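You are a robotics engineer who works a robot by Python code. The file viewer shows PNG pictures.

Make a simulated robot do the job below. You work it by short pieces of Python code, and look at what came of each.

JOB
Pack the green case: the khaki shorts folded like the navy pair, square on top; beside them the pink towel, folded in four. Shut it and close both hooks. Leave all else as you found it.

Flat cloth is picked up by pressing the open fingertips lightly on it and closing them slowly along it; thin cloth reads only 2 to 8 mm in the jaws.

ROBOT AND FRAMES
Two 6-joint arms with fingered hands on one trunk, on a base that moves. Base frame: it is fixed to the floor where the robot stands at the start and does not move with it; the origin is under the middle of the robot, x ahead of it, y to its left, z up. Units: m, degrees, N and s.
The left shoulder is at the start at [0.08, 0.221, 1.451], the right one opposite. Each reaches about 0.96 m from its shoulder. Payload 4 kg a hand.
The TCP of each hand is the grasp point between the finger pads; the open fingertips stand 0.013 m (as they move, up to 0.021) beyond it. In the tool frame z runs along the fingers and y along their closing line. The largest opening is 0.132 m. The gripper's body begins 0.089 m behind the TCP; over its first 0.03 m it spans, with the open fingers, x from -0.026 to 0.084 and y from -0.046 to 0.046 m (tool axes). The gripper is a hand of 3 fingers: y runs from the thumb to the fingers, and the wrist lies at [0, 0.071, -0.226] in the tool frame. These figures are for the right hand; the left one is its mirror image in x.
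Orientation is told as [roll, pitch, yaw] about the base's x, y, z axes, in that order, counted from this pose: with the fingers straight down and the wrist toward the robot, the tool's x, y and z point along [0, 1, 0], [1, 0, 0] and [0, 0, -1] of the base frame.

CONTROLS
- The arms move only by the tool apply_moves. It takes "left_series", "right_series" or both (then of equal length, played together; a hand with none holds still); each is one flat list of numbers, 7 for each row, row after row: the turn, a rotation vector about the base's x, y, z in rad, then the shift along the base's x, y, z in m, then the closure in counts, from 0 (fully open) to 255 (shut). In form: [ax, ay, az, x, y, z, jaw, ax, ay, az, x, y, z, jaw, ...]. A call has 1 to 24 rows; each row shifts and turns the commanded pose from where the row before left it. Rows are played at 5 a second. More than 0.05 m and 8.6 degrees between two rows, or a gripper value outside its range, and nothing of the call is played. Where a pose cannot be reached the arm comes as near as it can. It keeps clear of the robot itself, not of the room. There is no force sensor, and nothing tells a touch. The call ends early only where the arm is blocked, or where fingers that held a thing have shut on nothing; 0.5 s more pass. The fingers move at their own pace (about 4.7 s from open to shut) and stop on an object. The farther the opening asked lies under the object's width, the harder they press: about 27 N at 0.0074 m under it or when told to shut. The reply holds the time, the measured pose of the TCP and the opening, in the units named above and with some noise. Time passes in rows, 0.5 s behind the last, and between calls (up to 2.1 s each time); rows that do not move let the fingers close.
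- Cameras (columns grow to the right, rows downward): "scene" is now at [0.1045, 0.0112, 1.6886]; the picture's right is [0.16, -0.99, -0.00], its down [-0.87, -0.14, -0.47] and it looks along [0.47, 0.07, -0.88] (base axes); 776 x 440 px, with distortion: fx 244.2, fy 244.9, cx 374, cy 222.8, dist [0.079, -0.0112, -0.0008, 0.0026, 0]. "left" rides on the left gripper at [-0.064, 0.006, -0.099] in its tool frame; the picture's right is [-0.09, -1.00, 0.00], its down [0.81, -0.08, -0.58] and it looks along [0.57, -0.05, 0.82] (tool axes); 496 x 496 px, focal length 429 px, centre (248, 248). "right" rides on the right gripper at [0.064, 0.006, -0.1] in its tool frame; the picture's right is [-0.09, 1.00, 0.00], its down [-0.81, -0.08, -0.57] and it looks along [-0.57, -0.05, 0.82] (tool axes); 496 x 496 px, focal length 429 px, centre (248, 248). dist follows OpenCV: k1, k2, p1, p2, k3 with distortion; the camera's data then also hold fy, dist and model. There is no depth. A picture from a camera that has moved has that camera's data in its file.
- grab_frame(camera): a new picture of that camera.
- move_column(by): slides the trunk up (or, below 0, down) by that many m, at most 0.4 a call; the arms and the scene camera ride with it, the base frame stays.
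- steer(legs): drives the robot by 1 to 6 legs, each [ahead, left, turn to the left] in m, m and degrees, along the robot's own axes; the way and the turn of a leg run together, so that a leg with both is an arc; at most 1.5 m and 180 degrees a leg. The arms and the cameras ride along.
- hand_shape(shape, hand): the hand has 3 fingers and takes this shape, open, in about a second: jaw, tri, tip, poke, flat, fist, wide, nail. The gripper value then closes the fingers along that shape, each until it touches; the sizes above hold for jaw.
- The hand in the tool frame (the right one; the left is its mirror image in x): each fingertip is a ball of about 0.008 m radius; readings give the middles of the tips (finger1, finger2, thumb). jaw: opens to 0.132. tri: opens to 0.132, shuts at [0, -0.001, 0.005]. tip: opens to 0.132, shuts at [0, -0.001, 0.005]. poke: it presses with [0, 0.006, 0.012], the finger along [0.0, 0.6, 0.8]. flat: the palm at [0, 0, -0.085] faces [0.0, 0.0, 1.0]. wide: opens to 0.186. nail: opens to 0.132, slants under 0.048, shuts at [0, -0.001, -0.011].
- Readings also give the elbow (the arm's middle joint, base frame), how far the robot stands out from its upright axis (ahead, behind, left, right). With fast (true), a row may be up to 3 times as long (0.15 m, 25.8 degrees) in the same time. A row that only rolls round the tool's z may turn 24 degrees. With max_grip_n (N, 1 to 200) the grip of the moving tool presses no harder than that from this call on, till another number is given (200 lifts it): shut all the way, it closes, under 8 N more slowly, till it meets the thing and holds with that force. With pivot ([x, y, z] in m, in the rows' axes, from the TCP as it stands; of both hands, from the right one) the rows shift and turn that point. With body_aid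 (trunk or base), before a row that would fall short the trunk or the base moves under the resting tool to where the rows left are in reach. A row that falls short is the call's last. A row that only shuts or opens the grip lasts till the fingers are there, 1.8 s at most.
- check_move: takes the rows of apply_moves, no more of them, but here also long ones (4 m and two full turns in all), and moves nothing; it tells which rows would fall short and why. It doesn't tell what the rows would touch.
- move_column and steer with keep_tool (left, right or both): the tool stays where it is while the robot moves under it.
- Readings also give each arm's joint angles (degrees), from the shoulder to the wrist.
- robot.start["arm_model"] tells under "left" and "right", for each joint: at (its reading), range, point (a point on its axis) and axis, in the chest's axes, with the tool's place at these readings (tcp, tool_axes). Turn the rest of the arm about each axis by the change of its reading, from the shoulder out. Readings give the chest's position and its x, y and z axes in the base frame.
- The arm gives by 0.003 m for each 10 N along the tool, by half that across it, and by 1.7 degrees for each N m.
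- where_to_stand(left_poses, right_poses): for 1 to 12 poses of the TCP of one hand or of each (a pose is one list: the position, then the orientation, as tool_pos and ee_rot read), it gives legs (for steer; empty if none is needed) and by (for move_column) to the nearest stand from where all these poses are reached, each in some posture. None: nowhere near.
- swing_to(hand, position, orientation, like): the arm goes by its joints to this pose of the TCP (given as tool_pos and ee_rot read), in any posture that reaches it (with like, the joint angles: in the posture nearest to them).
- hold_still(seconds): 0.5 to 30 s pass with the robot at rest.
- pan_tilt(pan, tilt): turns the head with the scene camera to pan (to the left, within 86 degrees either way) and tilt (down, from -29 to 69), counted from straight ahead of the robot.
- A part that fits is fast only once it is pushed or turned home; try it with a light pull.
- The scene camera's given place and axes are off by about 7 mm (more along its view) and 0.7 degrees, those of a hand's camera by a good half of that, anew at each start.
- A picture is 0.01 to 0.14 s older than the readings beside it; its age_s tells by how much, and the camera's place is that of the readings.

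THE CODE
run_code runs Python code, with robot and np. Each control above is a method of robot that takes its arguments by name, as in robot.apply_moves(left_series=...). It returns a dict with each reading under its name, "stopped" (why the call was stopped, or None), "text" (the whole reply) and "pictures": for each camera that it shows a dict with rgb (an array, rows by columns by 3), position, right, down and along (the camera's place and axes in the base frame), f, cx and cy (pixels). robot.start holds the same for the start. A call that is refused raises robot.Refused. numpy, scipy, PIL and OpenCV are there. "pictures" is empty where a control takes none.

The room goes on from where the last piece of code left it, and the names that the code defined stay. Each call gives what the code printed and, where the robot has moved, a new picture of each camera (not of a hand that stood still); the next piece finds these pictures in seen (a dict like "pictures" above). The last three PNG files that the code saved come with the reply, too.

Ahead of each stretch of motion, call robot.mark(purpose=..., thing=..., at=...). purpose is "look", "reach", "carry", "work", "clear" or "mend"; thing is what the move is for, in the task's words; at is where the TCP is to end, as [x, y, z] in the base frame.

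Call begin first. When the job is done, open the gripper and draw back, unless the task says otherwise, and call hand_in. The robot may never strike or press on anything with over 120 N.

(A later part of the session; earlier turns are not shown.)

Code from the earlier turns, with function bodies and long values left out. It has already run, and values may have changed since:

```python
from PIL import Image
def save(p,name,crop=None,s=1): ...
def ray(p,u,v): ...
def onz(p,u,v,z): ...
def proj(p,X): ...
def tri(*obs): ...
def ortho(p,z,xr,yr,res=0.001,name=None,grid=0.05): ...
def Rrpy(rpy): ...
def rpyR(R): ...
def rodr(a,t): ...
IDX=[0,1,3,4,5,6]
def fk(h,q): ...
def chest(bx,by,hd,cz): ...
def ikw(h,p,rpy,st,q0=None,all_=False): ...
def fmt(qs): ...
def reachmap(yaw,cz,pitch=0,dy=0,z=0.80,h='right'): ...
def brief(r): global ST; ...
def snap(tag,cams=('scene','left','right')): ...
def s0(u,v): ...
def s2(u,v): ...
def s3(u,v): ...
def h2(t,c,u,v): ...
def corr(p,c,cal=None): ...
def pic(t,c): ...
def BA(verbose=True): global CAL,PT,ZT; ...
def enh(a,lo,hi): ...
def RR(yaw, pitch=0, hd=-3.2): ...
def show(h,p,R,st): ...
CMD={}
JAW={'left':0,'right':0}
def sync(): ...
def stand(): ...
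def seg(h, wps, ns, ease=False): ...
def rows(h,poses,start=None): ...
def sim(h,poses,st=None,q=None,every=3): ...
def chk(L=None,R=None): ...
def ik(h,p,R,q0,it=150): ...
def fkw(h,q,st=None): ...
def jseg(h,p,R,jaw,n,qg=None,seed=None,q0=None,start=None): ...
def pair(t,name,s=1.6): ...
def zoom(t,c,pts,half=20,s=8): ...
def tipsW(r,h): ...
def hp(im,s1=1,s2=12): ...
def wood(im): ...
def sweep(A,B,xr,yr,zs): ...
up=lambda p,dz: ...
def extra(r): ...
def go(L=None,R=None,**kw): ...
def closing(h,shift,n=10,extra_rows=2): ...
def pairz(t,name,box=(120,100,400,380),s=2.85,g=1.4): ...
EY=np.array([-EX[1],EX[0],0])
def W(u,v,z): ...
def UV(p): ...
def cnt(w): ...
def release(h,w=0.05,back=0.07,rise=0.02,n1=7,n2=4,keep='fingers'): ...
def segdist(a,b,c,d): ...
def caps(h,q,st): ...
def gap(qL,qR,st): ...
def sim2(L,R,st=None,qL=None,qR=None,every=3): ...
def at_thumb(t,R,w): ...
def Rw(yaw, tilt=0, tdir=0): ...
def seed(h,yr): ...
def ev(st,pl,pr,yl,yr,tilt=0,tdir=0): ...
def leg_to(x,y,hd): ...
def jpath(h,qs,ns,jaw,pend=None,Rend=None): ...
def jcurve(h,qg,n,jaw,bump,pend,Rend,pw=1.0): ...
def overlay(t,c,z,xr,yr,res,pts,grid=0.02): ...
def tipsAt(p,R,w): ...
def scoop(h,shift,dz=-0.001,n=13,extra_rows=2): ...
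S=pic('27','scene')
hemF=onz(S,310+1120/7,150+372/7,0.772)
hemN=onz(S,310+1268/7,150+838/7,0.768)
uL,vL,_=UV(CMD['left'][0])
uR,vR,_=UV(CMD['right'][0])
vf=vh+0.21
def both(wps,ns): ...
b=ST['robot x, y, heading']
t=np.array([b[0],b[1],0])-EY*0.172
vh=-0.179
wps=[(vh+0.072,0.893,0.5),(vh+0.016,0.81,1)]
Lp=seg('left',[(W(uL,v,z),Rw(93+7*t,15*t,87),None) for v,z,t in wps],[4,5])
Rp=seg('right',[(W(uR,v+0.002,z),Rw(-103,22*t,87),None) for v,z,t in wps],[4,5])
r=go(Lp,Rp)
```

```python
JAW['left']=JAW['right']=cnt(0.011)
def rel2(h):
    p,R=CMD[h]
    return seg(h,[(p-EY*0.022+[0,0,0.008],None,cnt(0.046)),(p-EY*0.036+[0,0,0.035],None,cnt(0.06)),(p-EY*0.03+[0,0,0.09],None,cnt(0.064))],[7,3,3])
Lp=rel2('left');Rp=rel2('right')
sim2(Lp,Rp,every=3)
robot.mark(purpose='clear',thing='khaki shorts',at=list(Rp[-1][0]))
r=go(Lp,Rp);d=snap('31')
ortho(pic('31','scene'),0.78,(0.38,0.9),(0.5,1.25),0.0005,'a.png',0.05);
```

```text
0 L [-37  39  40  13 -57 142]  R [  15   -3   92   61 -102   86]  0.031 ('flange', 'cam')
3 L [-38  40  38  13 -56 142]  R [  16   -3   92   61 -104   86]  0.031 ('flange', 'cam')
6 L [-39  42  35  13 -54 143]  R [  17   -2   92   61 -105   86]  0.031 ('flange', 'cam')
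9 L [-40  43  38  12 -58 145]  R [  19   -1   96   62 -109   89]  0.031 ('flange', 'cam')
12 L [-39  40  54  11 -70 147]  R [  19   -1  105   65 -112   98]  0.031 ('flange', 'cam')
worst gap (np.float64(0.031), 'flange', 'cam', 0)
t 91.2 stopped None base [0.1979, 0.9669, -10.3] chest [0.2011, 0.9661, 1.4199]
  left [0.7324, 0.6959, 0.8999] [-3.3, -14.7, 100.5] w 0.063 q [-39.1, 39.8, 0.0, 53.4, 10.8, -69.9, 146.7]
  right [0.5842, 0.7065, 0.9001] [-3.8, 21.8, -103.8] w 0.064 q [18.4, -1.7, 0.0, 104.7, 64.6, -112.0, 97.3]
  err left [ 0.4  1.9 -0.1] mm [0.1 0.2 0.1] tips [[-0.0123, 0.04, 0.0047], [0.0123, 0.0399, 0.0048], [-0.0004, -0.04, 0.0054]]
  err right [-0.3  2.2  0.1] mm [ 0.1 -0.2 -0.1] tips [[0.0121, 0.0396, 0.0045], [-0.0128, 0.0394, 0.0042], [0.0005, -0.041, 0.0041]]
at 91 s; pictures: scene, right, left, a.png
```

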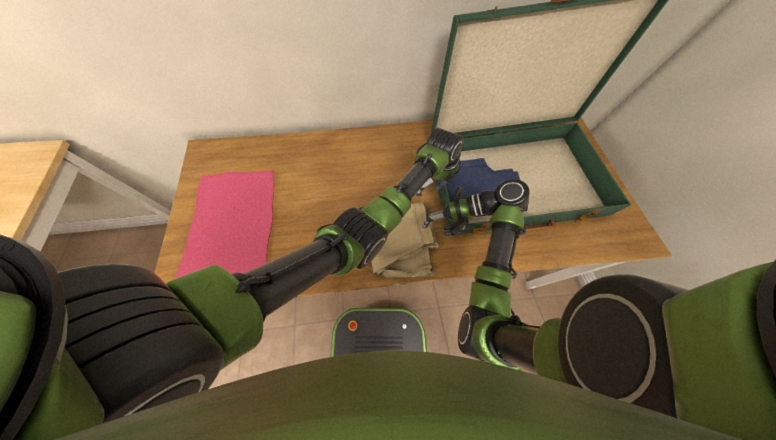

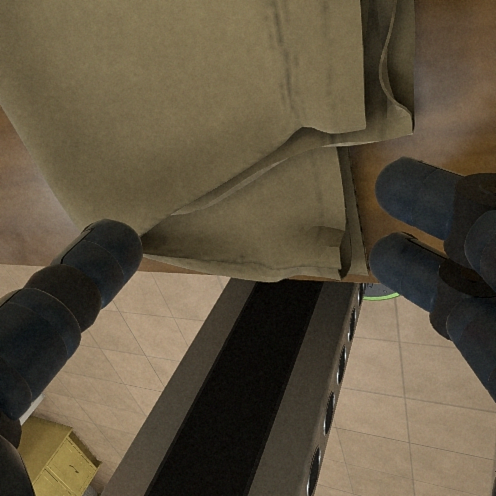

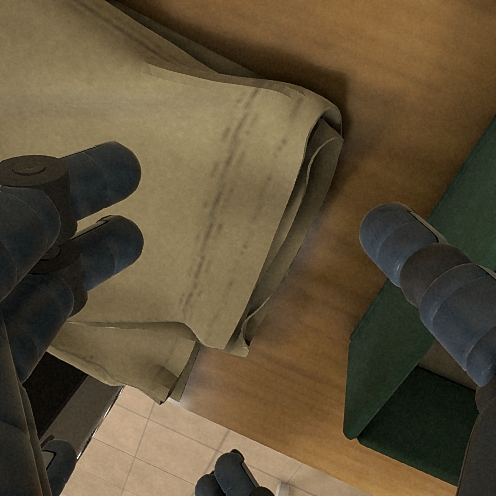

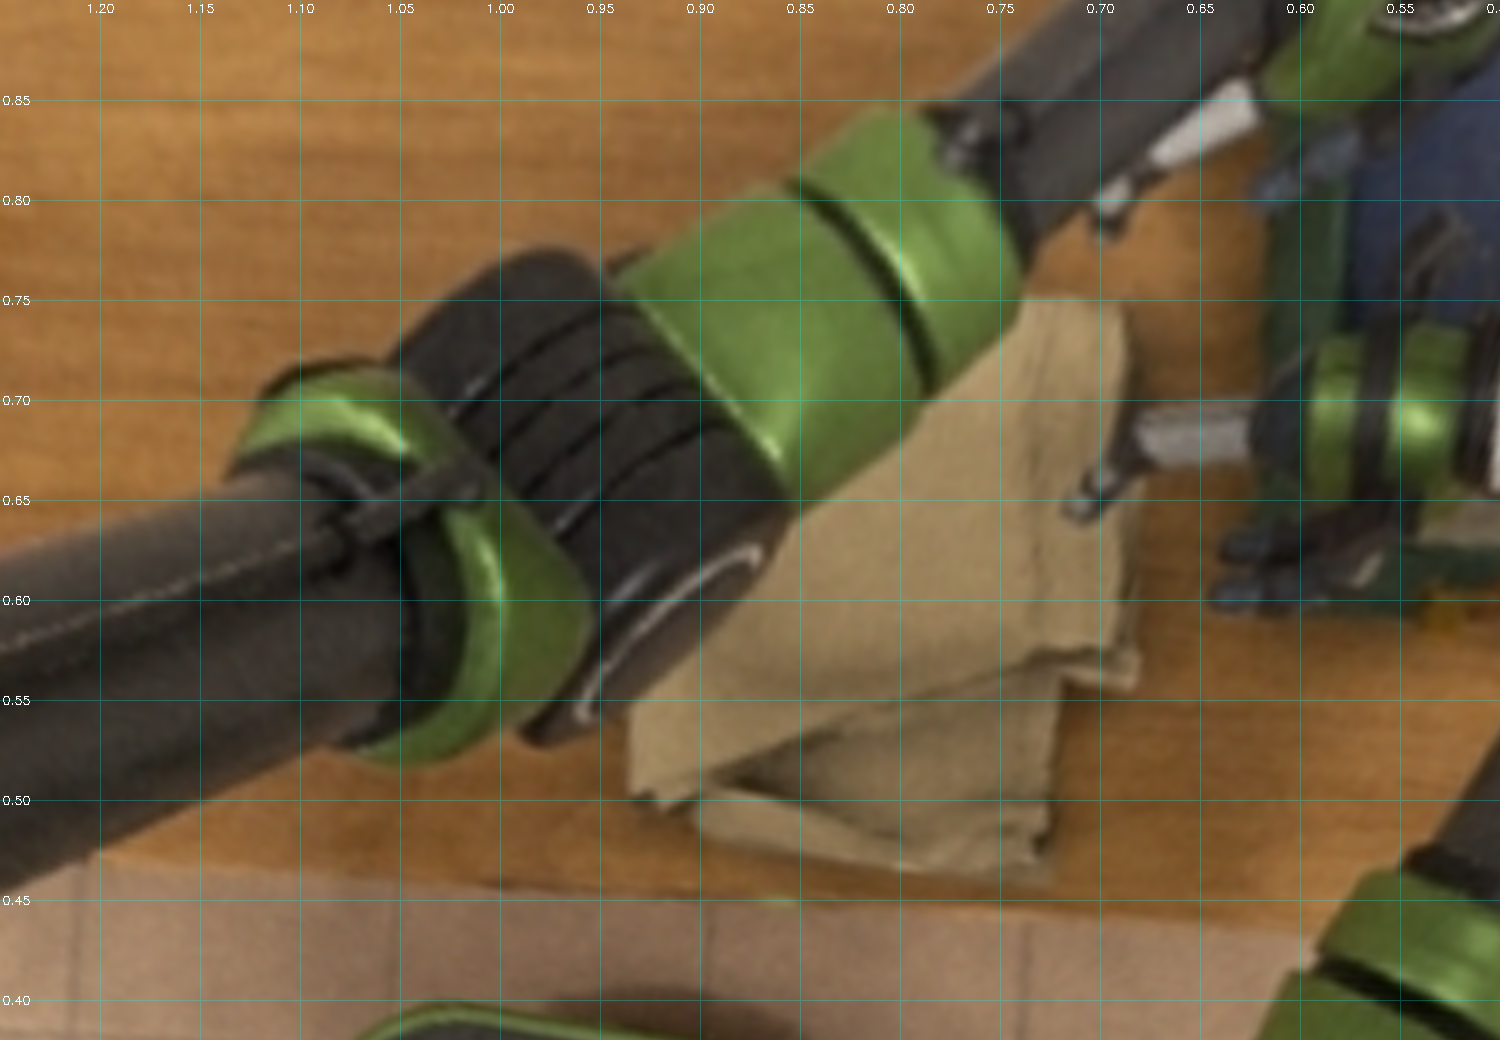

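```python
def ev2(st,pl,Rl,pr,Rr,ql=None,qr=None):
    ql=np.array([10,10,0,90,20,-70,150.]) if ql is None else ql;qr=np.array([-40,30,0,60,10,-100,40.]) if qr is None else qr
    ql,el=ikw('left',pl,Rl,st,ql);qr,er=ikw('right',pr,Rr,st,qr)
    return '%s%s %s%s gap %.3f %s-%s'%((np.round(ql[IDX]).astype(int),' FAIL%.3f'%el if el>1e-3 else '',np.round(qr[IDX]).astype(int),' FAIL%.3f'%er if er>1e-3 else '')+gap(ql,qr,st))
for st in [(0.2,0.25,-5,1.5),(0.2,0.25,-5,1.56),(0.25,0.25,-5,1.54),(0.22,0.35,-10,1.54),(0.22,0.3,0,1.54)]:
    print(st)
    for nm,x,z,tl,tr in [('hi',0.80,1.11,25,40),('touch',0.92,1.01,30,40),('mid',0.8,0.91,25,32),('end',0.69,0.812,15,22)]:
        print('  ',nm,ev2(st,(x,0.535,z),Rw(167,tl,-3),(x-0.01,0.35,z),Rw(-18,tr,-3)))
```

```text
(0.2, 0.25, -5, 1.5)
   hi [ 20   2 123  26 -64 152] [ -41   30   90    7 -113   54] gap 0.062 flange-cam
   touch [ 17  12  90  34 -39 139] [-35  45  45   8 -85  44] gap 0.062 flange-cam
   mid [ 20  -4  95  42 -36 128] [-39  30  58  12 -87  49] gap 0.062 flange-cam
   end [ 24 -13  90  45 -35 119] [-43  23  54  19 -83  51] gap 0.062 flange-cam
(0.2, 0.25, -5, 1.56)
   hi [ 20  -2 116  28 -55 147] [ -41   27   84    7 -104   53] gap 0.062 flange-cam
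   touch [ 17  12  80  43 -31 128] [-35  51  25   8 -70  42] gap 0.062 flange-cam
   mid [ 20  -2  83  54 -29 113] [-39  34  40  12 -74  46] gap 0.062 flange-cam
   end [ 24  -9  76  58 -29 104] [-43  32  26  20 -66  45] gap 0.062 flange-cam
(0.25, 0.25, -5, 1.54)
   hi [ 23  -8 126  29 -59 146] [ -44   22   96    7 -110   57] gap 0.062 flange-cam
   touch [ 18   4  93  39 -36 133] [-37  36  56   7 -85  46] gap 0.062 flange-cam
   mid [ 23 -10  94  52 -33 116] [-42  23  62  12 -84  51] gap 0.062 flange-cam
   end [ 28 -17  87  57 -33 104] [-47  18  53  19 -77  53] gap 0.062 flange-cam
(0.22, 0.35, -10, 1.54)
   hi [ 11  -9 126  12 -54 164] [ -37   20   98    8 -112   45] gap 0.062 flange-cam
   touch [ 11   4  93  20 -29 153] [-32  36  55   8 -86  36] gap 0.062 flange-cam
   mid [ 11 -11  94  27 -21 145] [-35  22  64  12 -87  40] gap 0.062 flange-cam
   end [ 10 -18  87  32 -17 140] [-39  15  58  17 -83  41] gap 0.062 flange-cam
(0.22, 0.3, 0, 1.54)
   hi [  6  -3 120  18 -55 158] [ -33   18  101    8 -113   51] gap 0.062 flange-cam
   touch [  5  10  86  28 -30 145] [-27  32  62   8 -89  41] gap 0.062 flange-cam
   mid [  6  -5  89  37 -24 134] [-31  19  68  12 -87  46] gap 0.062 flange-cam
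   end [  7 -13  83  42 -22 126] [-36  13  61  18 -81  48] gap 0.062 flange-cam
at 91 s; pictures: none, as the robot has not moved
```

```python
pL=np.array([0.728,0.90,0.865]);pR=np.array([0.542,0.912,0.865]);RL=Rw(82,5,-93);RRt=Rw(-102,5,-93)
Lp=seg('left',[((0.73,0.82,0.895),Rw(90,3,87),None),(pL,RL,None)],[4,3])
Rp=seg('right',[((0.555,0.83,0.895),Rw(-103,6,87),None),(pR,RRt,None)],[4,3])
sim2(Lp,Rp,every=3)
robot.mark(purpose='reach',thing='khaki shorts',at=list(pR))
r=go(Lp,Rp);d=snap('32')
ortho(pic('32','scene'),0.78,(0.38,0.9),(0.5,1.25),0.0005,'a.png',0.05);
```

```text
0 L [-36  33  65  15 -74 142]  R [  13   -5  110   60 -108  100]  0.036 ('flange', 'cam')
3 L [-25  20  85  30 -82 127]  R [-11 -12 120  45 -94 113]  0.053 ('flange', 'cam')
6 L [-13  12  89  43 -87 108]  R [-34  -9 115  27 -83 128]  0.062 ('flange', 'cam')
worst gap (np.float64(0.036), 'flange', 'cam', 0)
t 93.8 stopped None base [0.1979, 0.9669, -10.3] chest [0.2005, 0.9679, 1.4199]
  left [0.7277, 0.9036, 0.8648] [-0.4, 5.0, 82.1] w 0.063 q [-12.7, 11.7, 0.0, 88.6, 43.0, -86.5, 107.6]
  right [0.5422, 0.914, 0.8648] [0.7, -4.9, -101.9] w 0.064 q [-34.1, -9.4, 0.0, 114.5, 27.6, -83.1, 127.4]
  err left [-0.3  3.6 -0.2] mm [-0.   0.   0.1] tips [[-0.0123, 0.04, 0.0047], [0.0123, 0.0399, 0.0048], [-0.0004, -0.04, 0.0054]]
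  err right [ 0.2  2.  -0.2] mm [0.1 0.1 0.1] tips [[0.0121, 0.0396, 0.0045], [-0.0128, 0.0394, 0.0042], [0.0005, -0.041, 0.0041]]
at 94 s; pictures: scene, right, left, a.png
```

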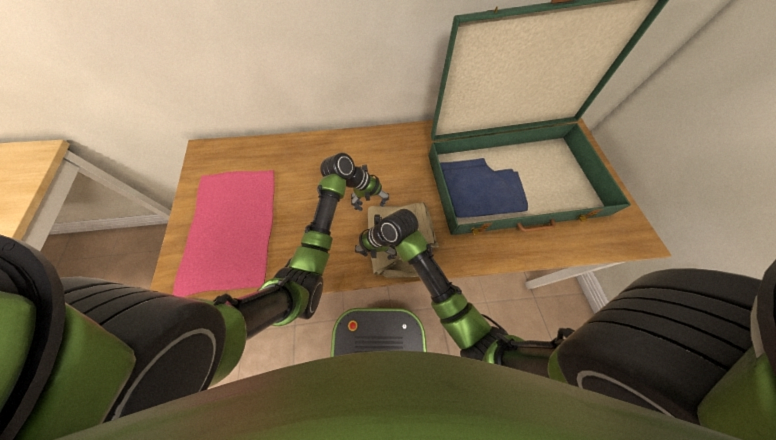

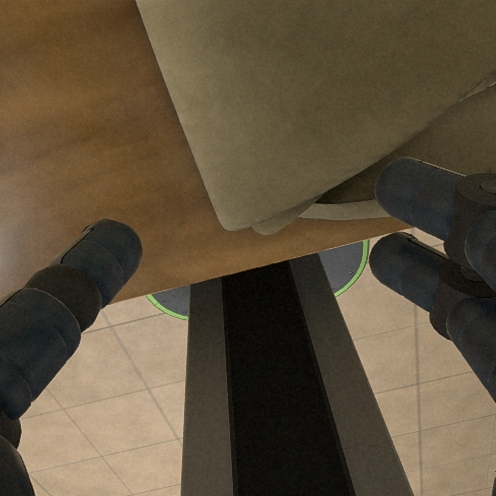

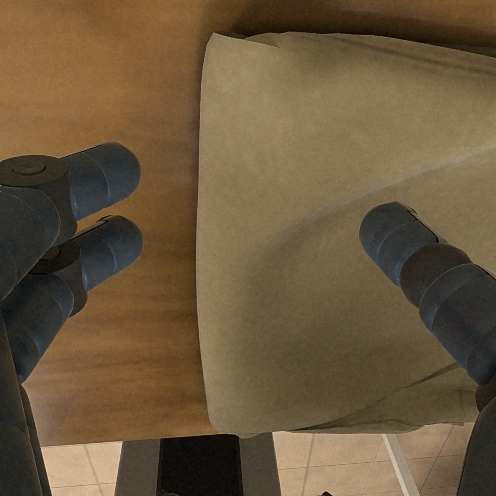

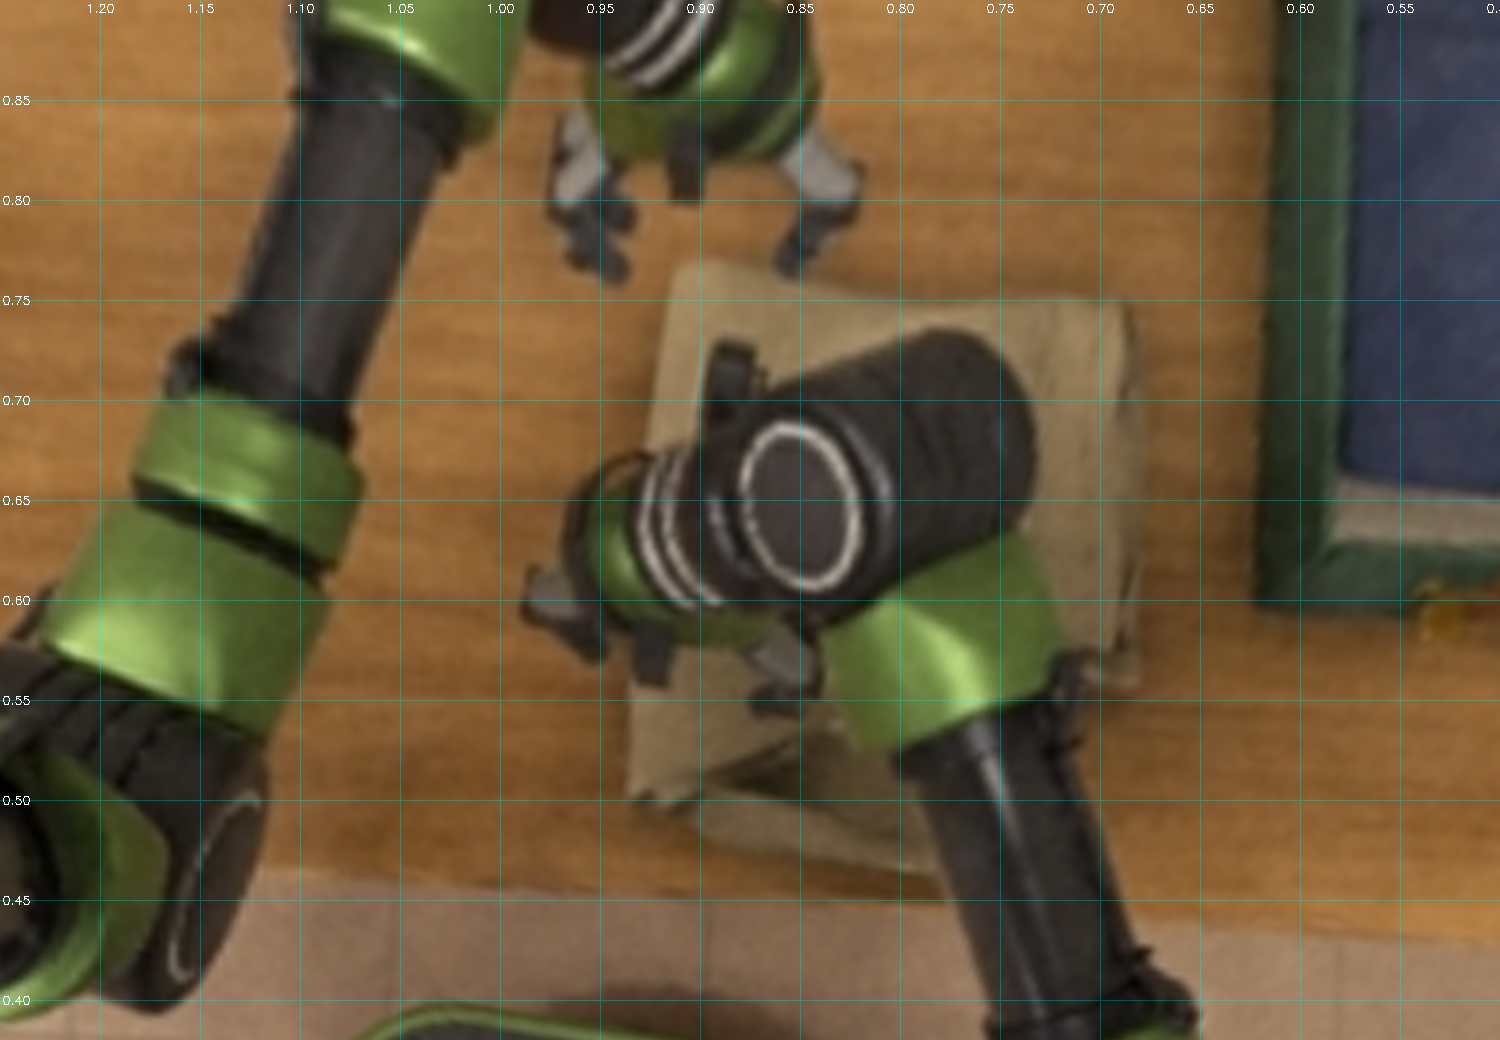

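```python
gL=np.array([0.732,0.897,0.7775]);gR=np.array([0.542,0.912,0.7775])
T=tipsAt(gL,RL,0.064)+tipsAt(gR,RRt,0.064)
Image.fromarray(np.hstack([overlay('32',c,0.775,(0.44,0.82),(0.76,1.02),0.0004,T) for c in ('left','right')])).save('a.png')
```

```text
at 94 s; pictures: a.png
```

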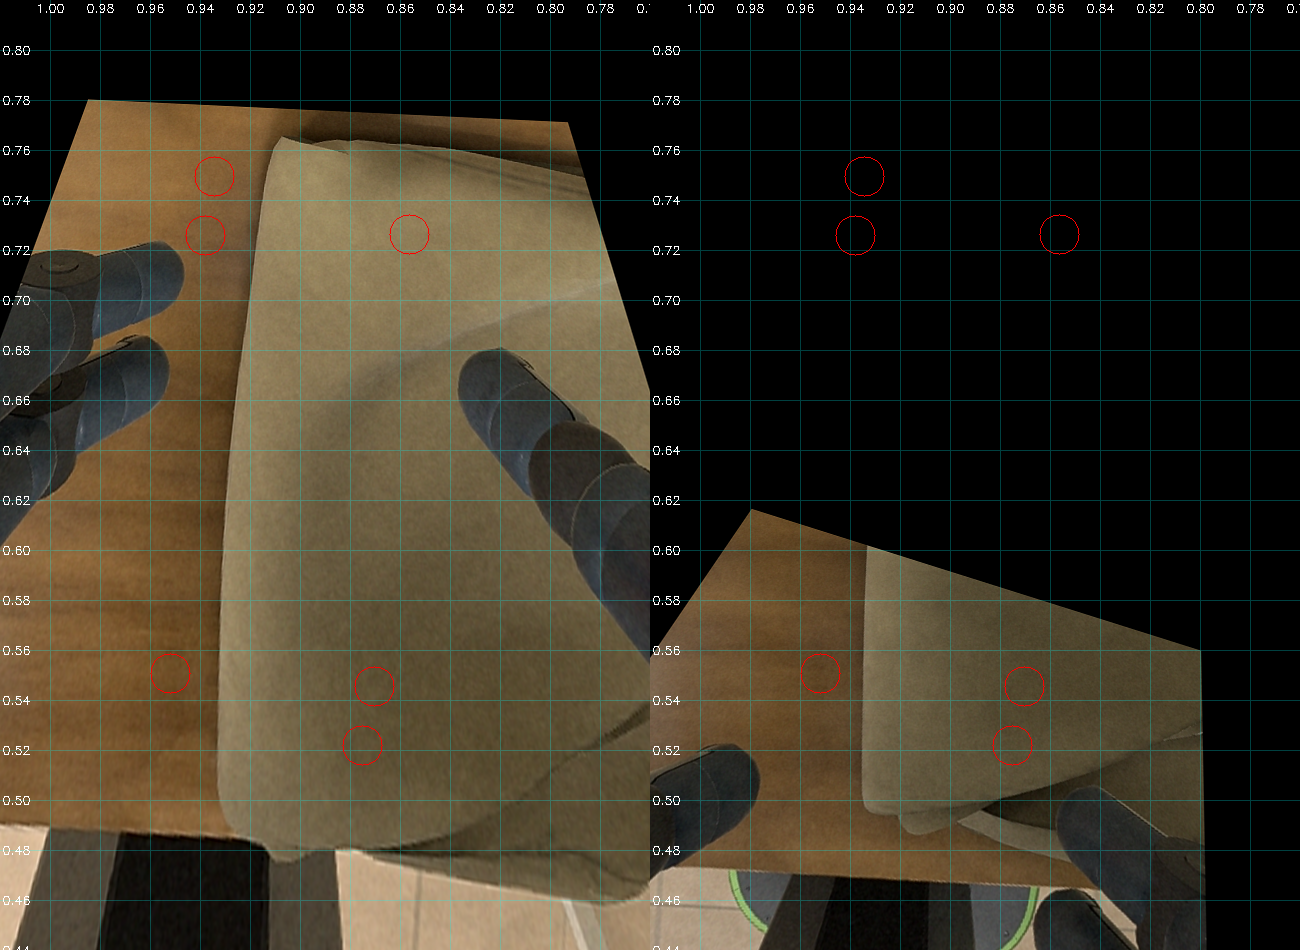

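```python
sync()
gR=np.array([0.540,0.912,0.7775])
Lp=seg('left',[(up(gL,0.018),RL,None),(gL,None,None)],[3,4])
Rp=seg('right',[(up(gR,0.018),RRt,None),(gR,None,None)],[3,4])
robot.mark(purpose='reach',thing='khaki shorts',at=list(gR))
r=go(Lp,Rp);d=snap('33')
```

```text
t 95.8 stopped None base [0.1979, 0.9669, -10.3] chest [0.1999, 0.9681, 1.42]
  left [0.732, 0.8968, 0.7783] [-0.4, 5.1, 82.1] w 0.0637 q [-13.2, 13.8, 0.0, 71.2, 44.8, -75.1, 97.3]
  right [0.5398, 0.9121, 0.779] [0.8, -5.2, -101.9] w 0.0644 q [-34.1, -10.0, 0.0, 100.8, 29.0, -70.6, 120.5]
  err left [ 0.  -0.2  0.8] mm [-0.1  0.1  0.1] tips [[-0.0123, 0.04, 0.0047], [0.0123, 0.0399, 0.0048], [0.0003, -0.0409, 0.0038]]
  err right [-0.2  0.1  1.5] mm [-0.3  0.   0.1] tips [[0.0121, 0.0396, 0.0045], [-0.0121, 0.0408, 0.0046], [0.0005, -0.041, 0.0041]]
at 96 s; pictures: scene, right, left
```

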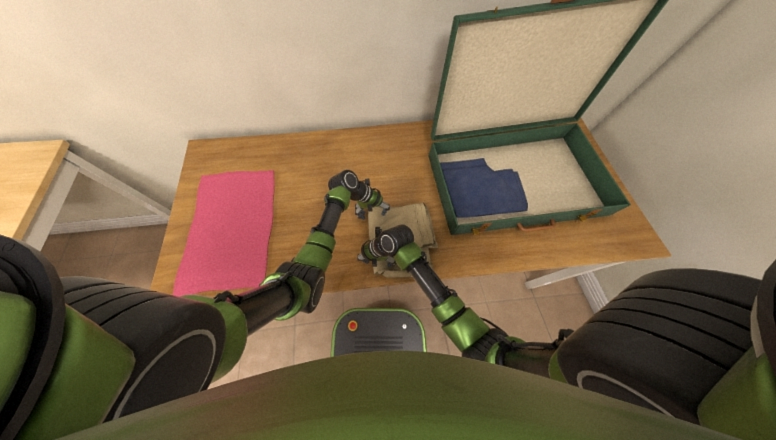

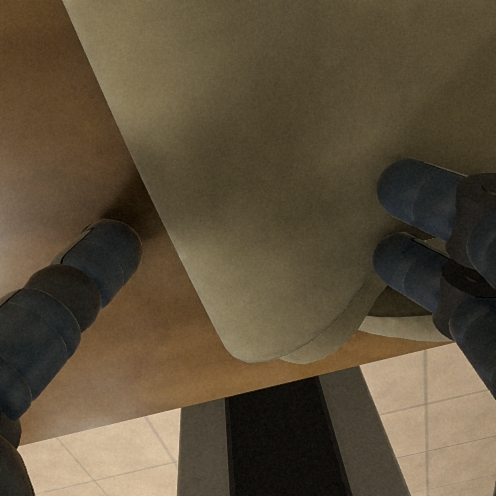

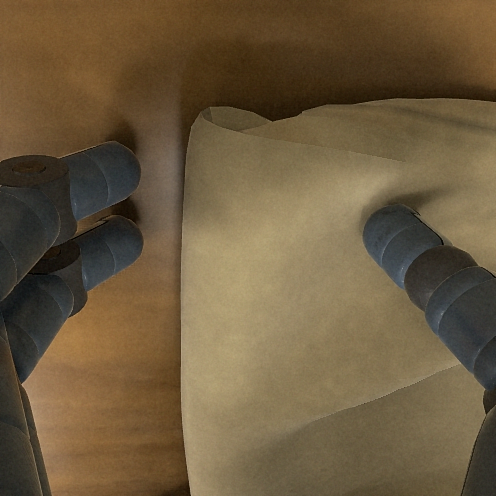

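```python
Lp=scoop('left',-0.024,dz=-0.0005);Rp=scoop('right',0.024,dz=0.0)
robot.mark(purpose='reach',thing='khaki shorts',at=list(Rp[-1][0]))
r=go(Lp,Rp);d=snap('34')
pair('34','a.png')
```

```text
t 99.4 stopped None base [0.1979, 0.9669, -10.3] chest [0.1992, 0.9685, 1.42]
  left [0.728, 0.8737, 0.7797] [-0.5, 5.0, 82.2] w 0.0175 q [-16.0, 14.9, 0.0, 69.9, 44.3, -73.0, 99.3]
  right [0.5359, 0.8897, 0.7809] [1.0, -5.0, -102.3] w 0.0171 q [-30.4, -12.0, 0.0, 102.8, 30.1, -72.0, 117.4]
  err left [-0.7  0.5  2.7] mm [-0.  -0.1  0.2] tips [[-0.0124, 0.0132, 0.0037], [0.0118, 0.0119, 0.0033], [0.0003, -0.0091, 0.0002]]
  err right [0.9 1.2 3.4] mm [-0.1 -0.2 -0.2] tips [[0.0117, 0.0101, 0.0016], [-0.0116, 0.0086, 0.0042], [0.0005, -0.0126, 0.0008]]
at 100 s; pictures: scene, right, left, a.png
```

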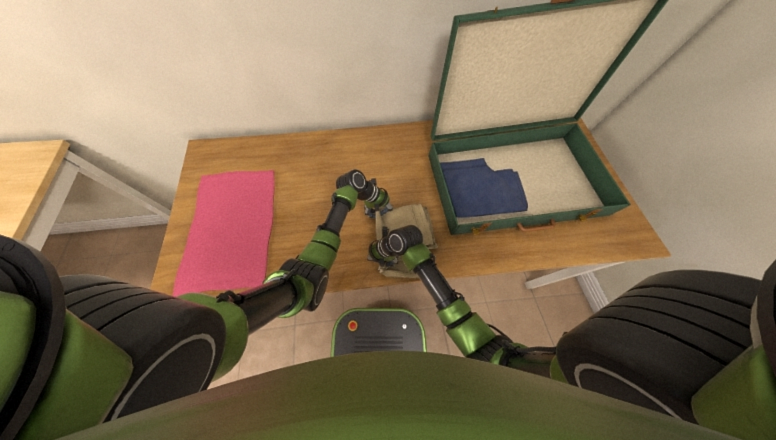

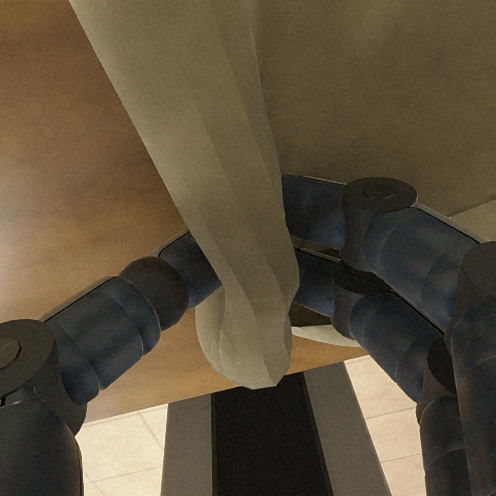

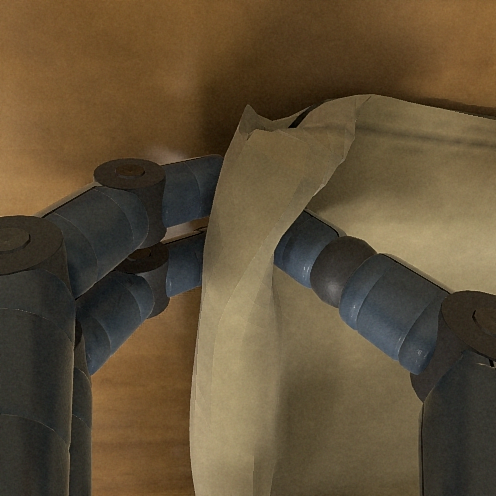

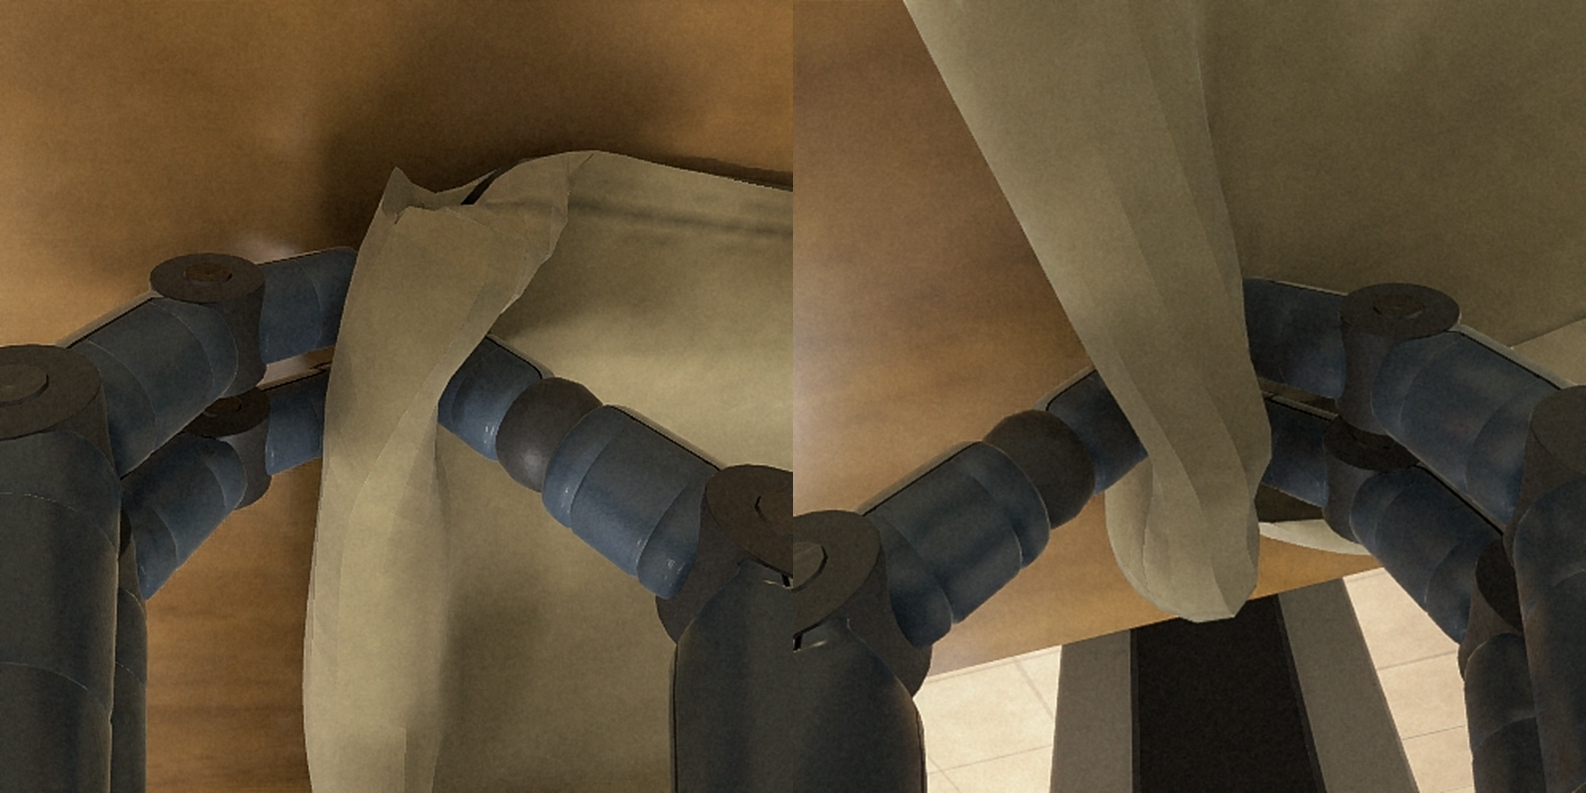

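```python
pl0,pr0=CMD['left'][0].copy(),CMD['right'][0].copy();print(pl0,pr0)
dv=(pl0-pr0)[:2];SP=np.linalg.norm(dv);A0=np.degrees(np.arctan2(dv[1],dv[0]));print(SP,A0)
YL=82-A0;YR=-102-A0   # hand yaws relative to the line from right to left hand
def pairpose(c,ang,tl,tr,dyl=0,dyr=0):
    e=np.array([np.cos(np.radians(ang)),np.sin(np.radians(ang)),0]);c=np.array(c)
    return (c+e*SP/2,Rw(ang+YL+dyl,tl,ang-90)),(c-e*SP/2,Rw(ang+YR+dyr,tr,ang-90))
def pairpath(keys,ns):
    L=[];R=[]
    for a,b,n in zip(keys[:-1],keys[1:],ns):
        for i in range(1,n+1):
            k=np.array(a,float)+(np.array(b,float)-np.array(a,float))*i/n
            l,r_=pairpose(k[:3],*k[3:]);L.append(l+(JAW['left'],));R.append(r_+(JAW['right'],))
    return L,R
c0=(pl0+pr0)/2
K0=(*c0,A0,5,5);K1=(c0[0],c0[1]-0.03,0.87,A0,5,5);K2=(c0[0]+0.02,c0[1]-0.02,1.0,A0+8,8,10)
L1,R1=pairpath([K0,K1,K2],[5,6])
qL,qR=sim2(L1,R1,every=5)
st2=stand()[:3]+(1.53,)
K3=(K2[0],K2[1],1.11)+K2[3:];K4=(0.73,0.96,1.11,40,18,28);K5=(0.777,1.066,1.11,84.5,25,42)
L2,R2=pairpath([K3,K4,K5],[7,9])
sim2(L2,R2,st2,qL,qR,every=2);
```

```text
[0.729 0.873 0.777] [0.535 0.889 0.777]
0.19425858217248088 -4.515200842438817
0 L [-16  15  74  44 -75 102]  R [-30 -13 106  30 -75 118]  0.069 ('flange', 'cam')
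5 L [-18  16  87  42 -84 115]  R [-25 -12 122  30 -92 122]  0.069 ('flange', 'cam')
10 L [-15  19 101  42 -93 128]  R [ -27    0  131   31 -114  127]  0.069 ('flange', 'cam')
worst gap (np.float64(0.069), 'flange', 'cam', 0)
0 L [-12  17 103  42 -91 130]  R [ -29    2  128   29 -115  123] FAIL 0.012 0.065 ('flange', 'cam')
1 L [ -9  16 105  42 -89 131]  R [ -30    4  125   27 -115  119] FAIL 0.025 0.06 ('flange', 'cam')
2 L [ -6  14 107  42 -87 133]  R [ -32    7  123   25 -115  114] FAIL 0.036 0.056 ('flange', 'cam')
3 L [ -3  12 109  42 -85 134]  R [ -33    9  120   23 -115  109] FAIL 0.045 0.053 ('flange', 'cam')
4 L [  0  11 110  41 -82 135]  R [ -35   11  117   21 -115  103] FAIL 0.050 0.051 ('flange', 'cam')
5 L [  2   9 111  40 -80 137]  R [ -36   12  115   18 -115   97] FAIL 0.053 0.05 ('flange', 'cam')
6 L [  5   8 113  40 -77 138]  R [ -37   14  112   15 -115   91] FAIL 0.053 0.051 ('flange', 'cam')
7 L [  6   6 115  38 -75 141]  R [ -38   15  111   13 -115   86] FAIL 0.053 0.051 ('flange', 'cam')
8 L [  8   4 117  36 -72 143]  R [ -38   15  110   12 -115   81] FAIL 0.052 0.051 ('flange', 'cam')
9 L [  9   2 118  33 -70 146]  R [ -38   16  108   10 -115   75] FAIL 0.050 0.053 ('flange', 'cam')
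10 L [ 10   1 120  31 -67 148]  R [ -39   17  107    8 -115   69] FAIL 0.045 0.055 ('flange', 'cam')
11 L [ 11  -1 122  28 -65 151]  R [ -39   18  105    7 -115   64] FAIL 0.039 0.057 ('flange', 'cam')
12 L [ 12  -3 123  25 -62 155]  R [ -39   19  103    6 -115   58] FAIL 0.031 0.06 ('flange', 'cam')
13 L [ 12  -4 124  21 -60 158]  R [ -39   19  102    5 -115   52] FAIL 0.021 0.063 ('flange', 'cam')
14 L [ 13  -6 125  16 -57 163]  R [ -39   20  100    4 -115   47] FAIL 0.010 0.067 ('flange', 'cam')
15 L [ 13  -7 126  12 -55 167]  R [ -39   21   98    3 -115   41]  0.069 ('flange', 'cam')
worst gap (np.float64(0.05), 'flange', 'cam', 5)
at 100 s; pictures: none, as the robot has not moved
```

```python
K2=(c0[0]+0.01,c0[1]-0.03,0.945,A0+4,6,8)
L1,R1=pairpath([K0,K1,K2],[5,4])
qL,qR=sim2(L1,R1,every=8)
st2=stand()[:3]+(1.575,)
K3=(K2[0],K2[1],1.10)+K2[3:];K4=(0.715,0.94,1.10,40,18,30);K5=(0.745,1.06,1.10,84.5,25,42)
L2,R2=pairpath([K3,K4,K5],[7,9])
qL,qR=sim2(L2,R2,st2,qL,qR,every=2)
st3=(0.255,0.32,-8,1.575)
for nm,x,z,tl,tr in [('touch',0.92,1.01,30,40),('mid',0.8,0.91,25,32),('end',0.69,0.812,15,22)]:
    l,r_=pairpose((x,0.445,z),86.8,tl,tr);print('  ',nm,ev2(st3,*l,*r_))
```

```text
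0 L [-16  15  74  44 -75 102]  R [-30 -13 106  30 -75 118]  0.069 ('flange', 'cam')
8 L [-18  17  94  41 -89 122]  R [ -25   -7  127   30 -103  124]  0.069 ('flange', 'cam')
worst gap (np.float64(0.069), 'flange', 'cam', 0)
0 L [-14  15  97  41 -87 124]  R [ -27   -5  125   28 -107  120]  0.068 ('flange', 'cam')
2 L [ -9  11 101  41 -81 127]  R [ -31    0  120   24 -112  111]  0.068 ('flange', 'cam')
4 L [ -3   7 105  41 -75 131]  R [ -34    4  115   18 -115  100]  0.068 ('flange', 'cam')
6 L [  2   3 109  39 -68 135]  R [ -37    7  111   12 -115   88]  0.068 ('flange', 'cam')
8 L [  5  -1 113  36 -64 140]  R [ -38    8  109    9 -115   78]  0.068 ('flange', 'cam')
10 L [  8  -6 117  31 -58 145]  R [ -39   10  106    7 -114   68]  0.069 ('flange', 'cam')
12 L [ 10 -10 120  25 -53 152]  R [ -40   11  104    5 -112   58]  0.069 ('flange', 'cam')
14 L [ 11 -13 123  17 -47 160]  R [ -40   13  101    3 -110   47]  0.069 ('flange', 'cam')
15 L [ 12 -15 124  12 -45 166]  R [ -40   14   99    3 -108   42]  0.07 ('flange', 'cam')
worst gap (np.float64(0.068), 'flange', 'cam', 0)
   touch [ 12   1  91  24 -24 153] [-34  33  55   4 -85  35] gap 0.068 flange-cam
   mid [ 14 -13  90  40 -16 135] [-39  20  60   8 -84  39] gap 0.068 flange-cam
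   end [ 16 -18  81  54 -14 118] [-43  16  50  15 -77  40] gap 0.068 flange-cam
at 100 s; pictures: none, as the robot has not moved
```

```python
K2=(c0[0]+0.01,c0[1]-0.03,0.93,A0+4,6,8)
L1,R1=pairpath([K0,K1,K2],[5,3])
robot.mark(purpose='carry',thing='khaki shorts',at=[0.68,0.35,0.812])
r=go(L1,R1)
if not r['bad']:
    r=robot.move_column(by=0.157);brief(r);print(extra(r));sync()
d=snap('35')
save(d['scene'],'a.png',(300,130,520,300),6)
```

```text
t 101.8 stopped None base [0.1979, 0.9669, -10.3] chest [0.201, 0.9675, 1.4199]
  left [0.7382, 0.8507, 0.9301] [-0.4, 5.9, 85.9] w 0.0164 q [-17.8, 17.0, 0.0, 92.1, 40.9, -86.9, 119.8]
  right [0.5443, 0.8513, 0.9299] [1.1, -7.9, -98.4] w 0.0157 q [-25.0, -8.5, 0.0, 125.3, 29.3, -100.6, 122.3]
  err left [-0.7  0.7  0.1] mm [ 0.1 -0.  -0.1] tips [[-0.0123, 0.0132, 0.0042], [0.0118, 0.0119, 0.0033], [0.0003, -0.0091, 0.0002]]
  err right [-0.4 -0.5 -0.1] mm [ 0.  -0.1 -0.3] tips [[0.0117, 0.0101, 0.0016], [-0.0114, 0.0081, 0.0037], [0.0001, -0.0107, 0.0007]]
t 104.3 stopped None base [0.1979, 0.9669, -10.3] chest [0.2008, 0.9675, 1.5774]
  left [0.7378, 0.8498, 1.0872] [-0.4, 5.9, 85.9] w 0.0164 q [-17.9, 17.0, 0.0, 92.0, 40.9, -86.8, 119.8]
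  right [0.5441, 0.8513, 1.0865] [1.1, -8.0, -98.4] w 0.0154 q [-25.1, -8.5, 0.0, 125.2, 29.2, -100.4, 122.3]
[]
at 105 s; pictures: scene, right, left, a.png
```

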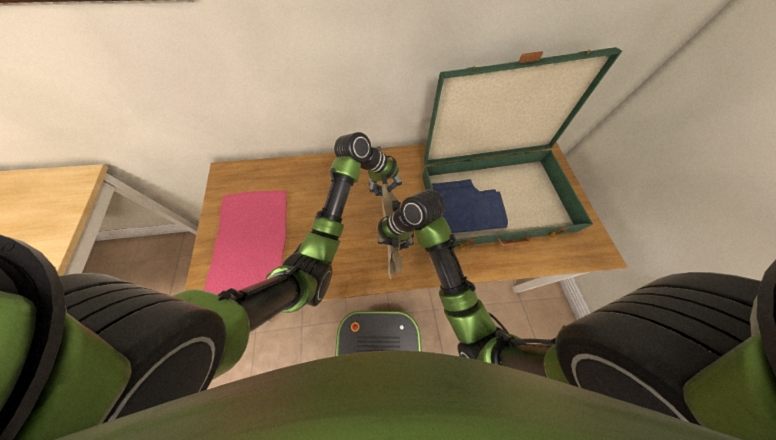

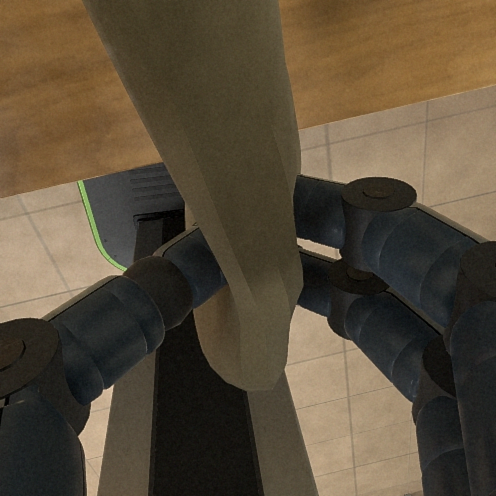

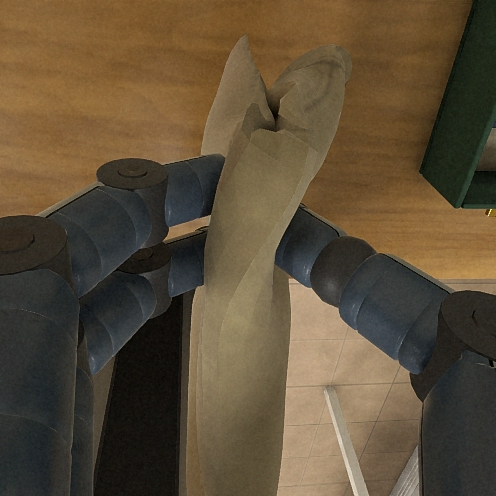

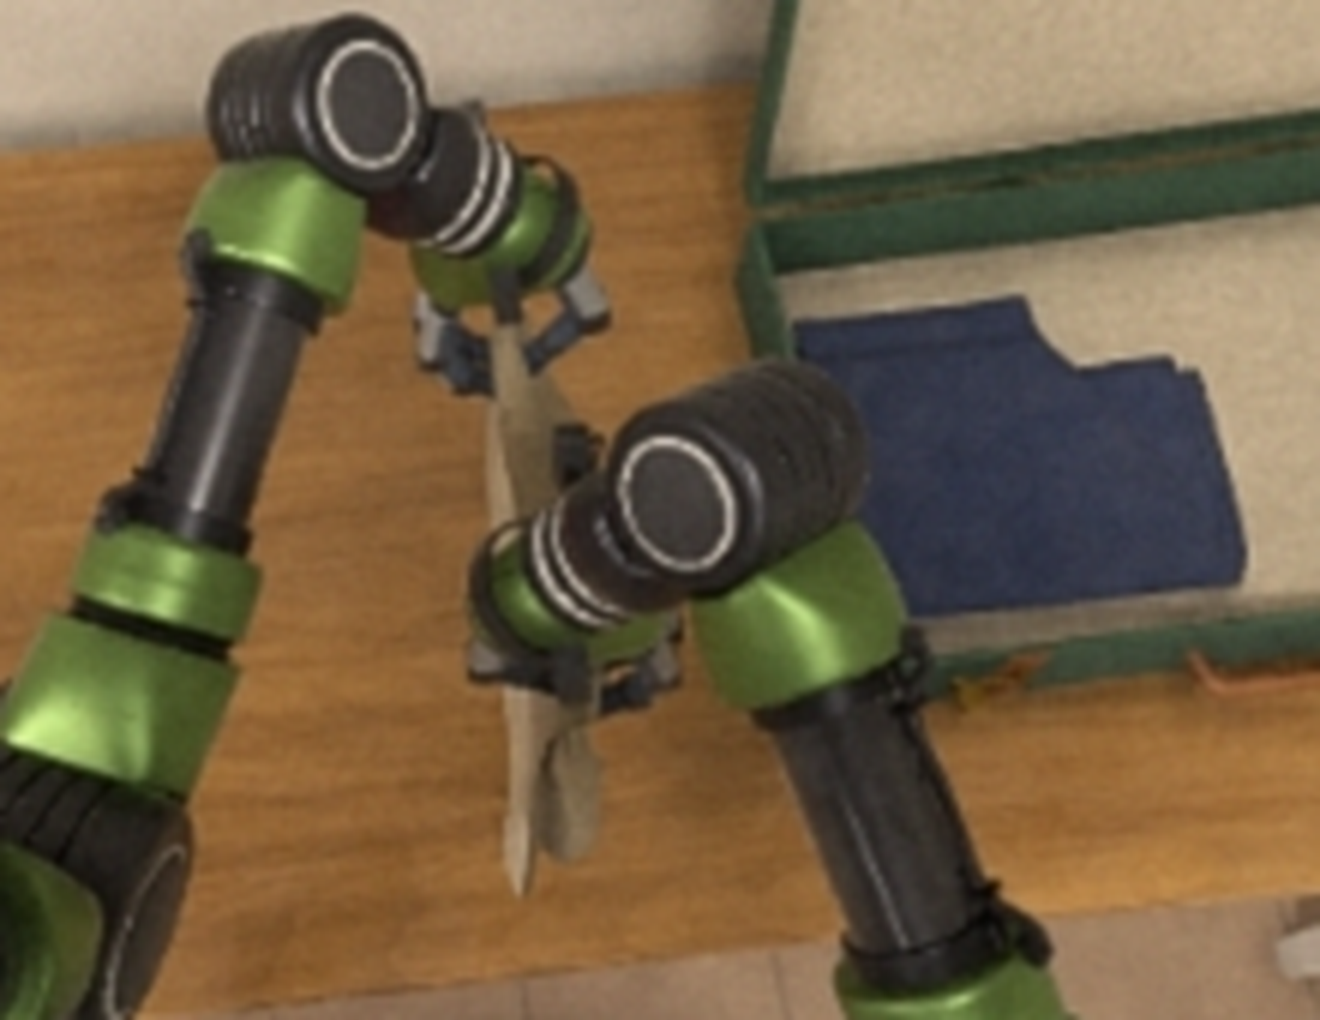

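```python
K3=(K2[0],K2[1],1.087)+K2[3:];K4=(0.715,0.94,1.087,40,18,33);K5=(0.745,1.06,1.087,84.5,25,42)
L2,R2=pairpath([K3,K4,K5],[8,9])
qL,qR=sim2(L2,R2,every=3)
print(robot.check_move(left_series=rows('left',L2),right_series=rows('right',R2))['text'].split('\n')[0])
```

```text
0 L [-15  15  94  41 -85 122]  R [ -27   -6  123   27 -104  119]  0.068 ('flange', 'cam')
3 L [ -7  10 100  42 -78 127]  R [ -33    0  117   20 -110  107]  0.068 ('flange', 'cam')
6 L [  0   4 105  41 -70 131]  R [ -37    4  111   11 -112   93]  0.069 ('flange', 'cam')
9 L [  5  -2 111  37 -61 138]  R [ -39    7  108    7 -111   77]  0.069 ('flange', 'cam')
12 L [  9  -8 117  30 -53 146]  R [ -40    9  104    4 -110   62]  0.069 ('flange', 'cam')
15 L [ 11 -14 120  18 -45 159]  R [ -40   12   99    3 -107   47]  0.069 ('flange', 'cam')
16 L [ 12 -15 121  13 -42 165]  R [ -40   13   97    3 -106   42]  0.07 ('flange', 'cam')
worst gap (np.float64(0.068), 'flange', 'cam', 0)
every row is in reach
at 107 s; pictures: scene
```

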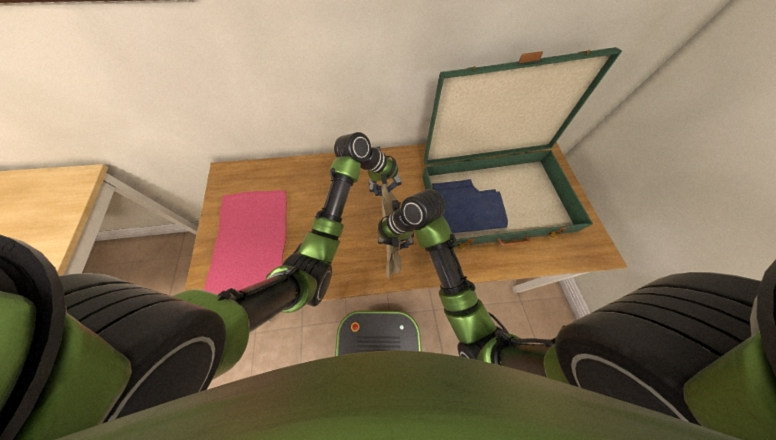

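```python
r=go(L2,R2);d=snap('36')
save(d['scene'],'a.png',(270,100,490,270),6)
```

```text
t 111.9 stopped None base [0.1979, 0.9669, -10.3] chest [0.2011, 0.9693, 1.5773]
  left [0.7555, 1.158, 1.0867] [-1.9, 25.1, 170.4] w 0.0161 q [11.3, -15.1, 0.0, 120.9, 12.4, -41.5, 164.9]
  right [0.7358, 0.9648, 1.0869] [6.4, -41.7, -15.1] w 0.015 q [-40.2, 13.2, 0.0, 96.7, 2.4, -105.3, 41.6]
  err left [ 1.2  1.3 -0.3] mm [ 0.2 -0.2 -0.1] tips [[-0.0123, 0.0132, 0.0042], [0.0118, 0.0119, 0.0033], [0.0003, -0.0091, 0.0002]]
  err right [ 0.1  1.5 -0.1] mm [-0.2 -0.1  0.2] tips [[0.0117, 0.0101, 0.0016], [-0.0114, 0.0081, 0.0037], [0.0007, -0.0113, 0.0001]]
at 112 s; pictures: scene, right, left, a.png
```

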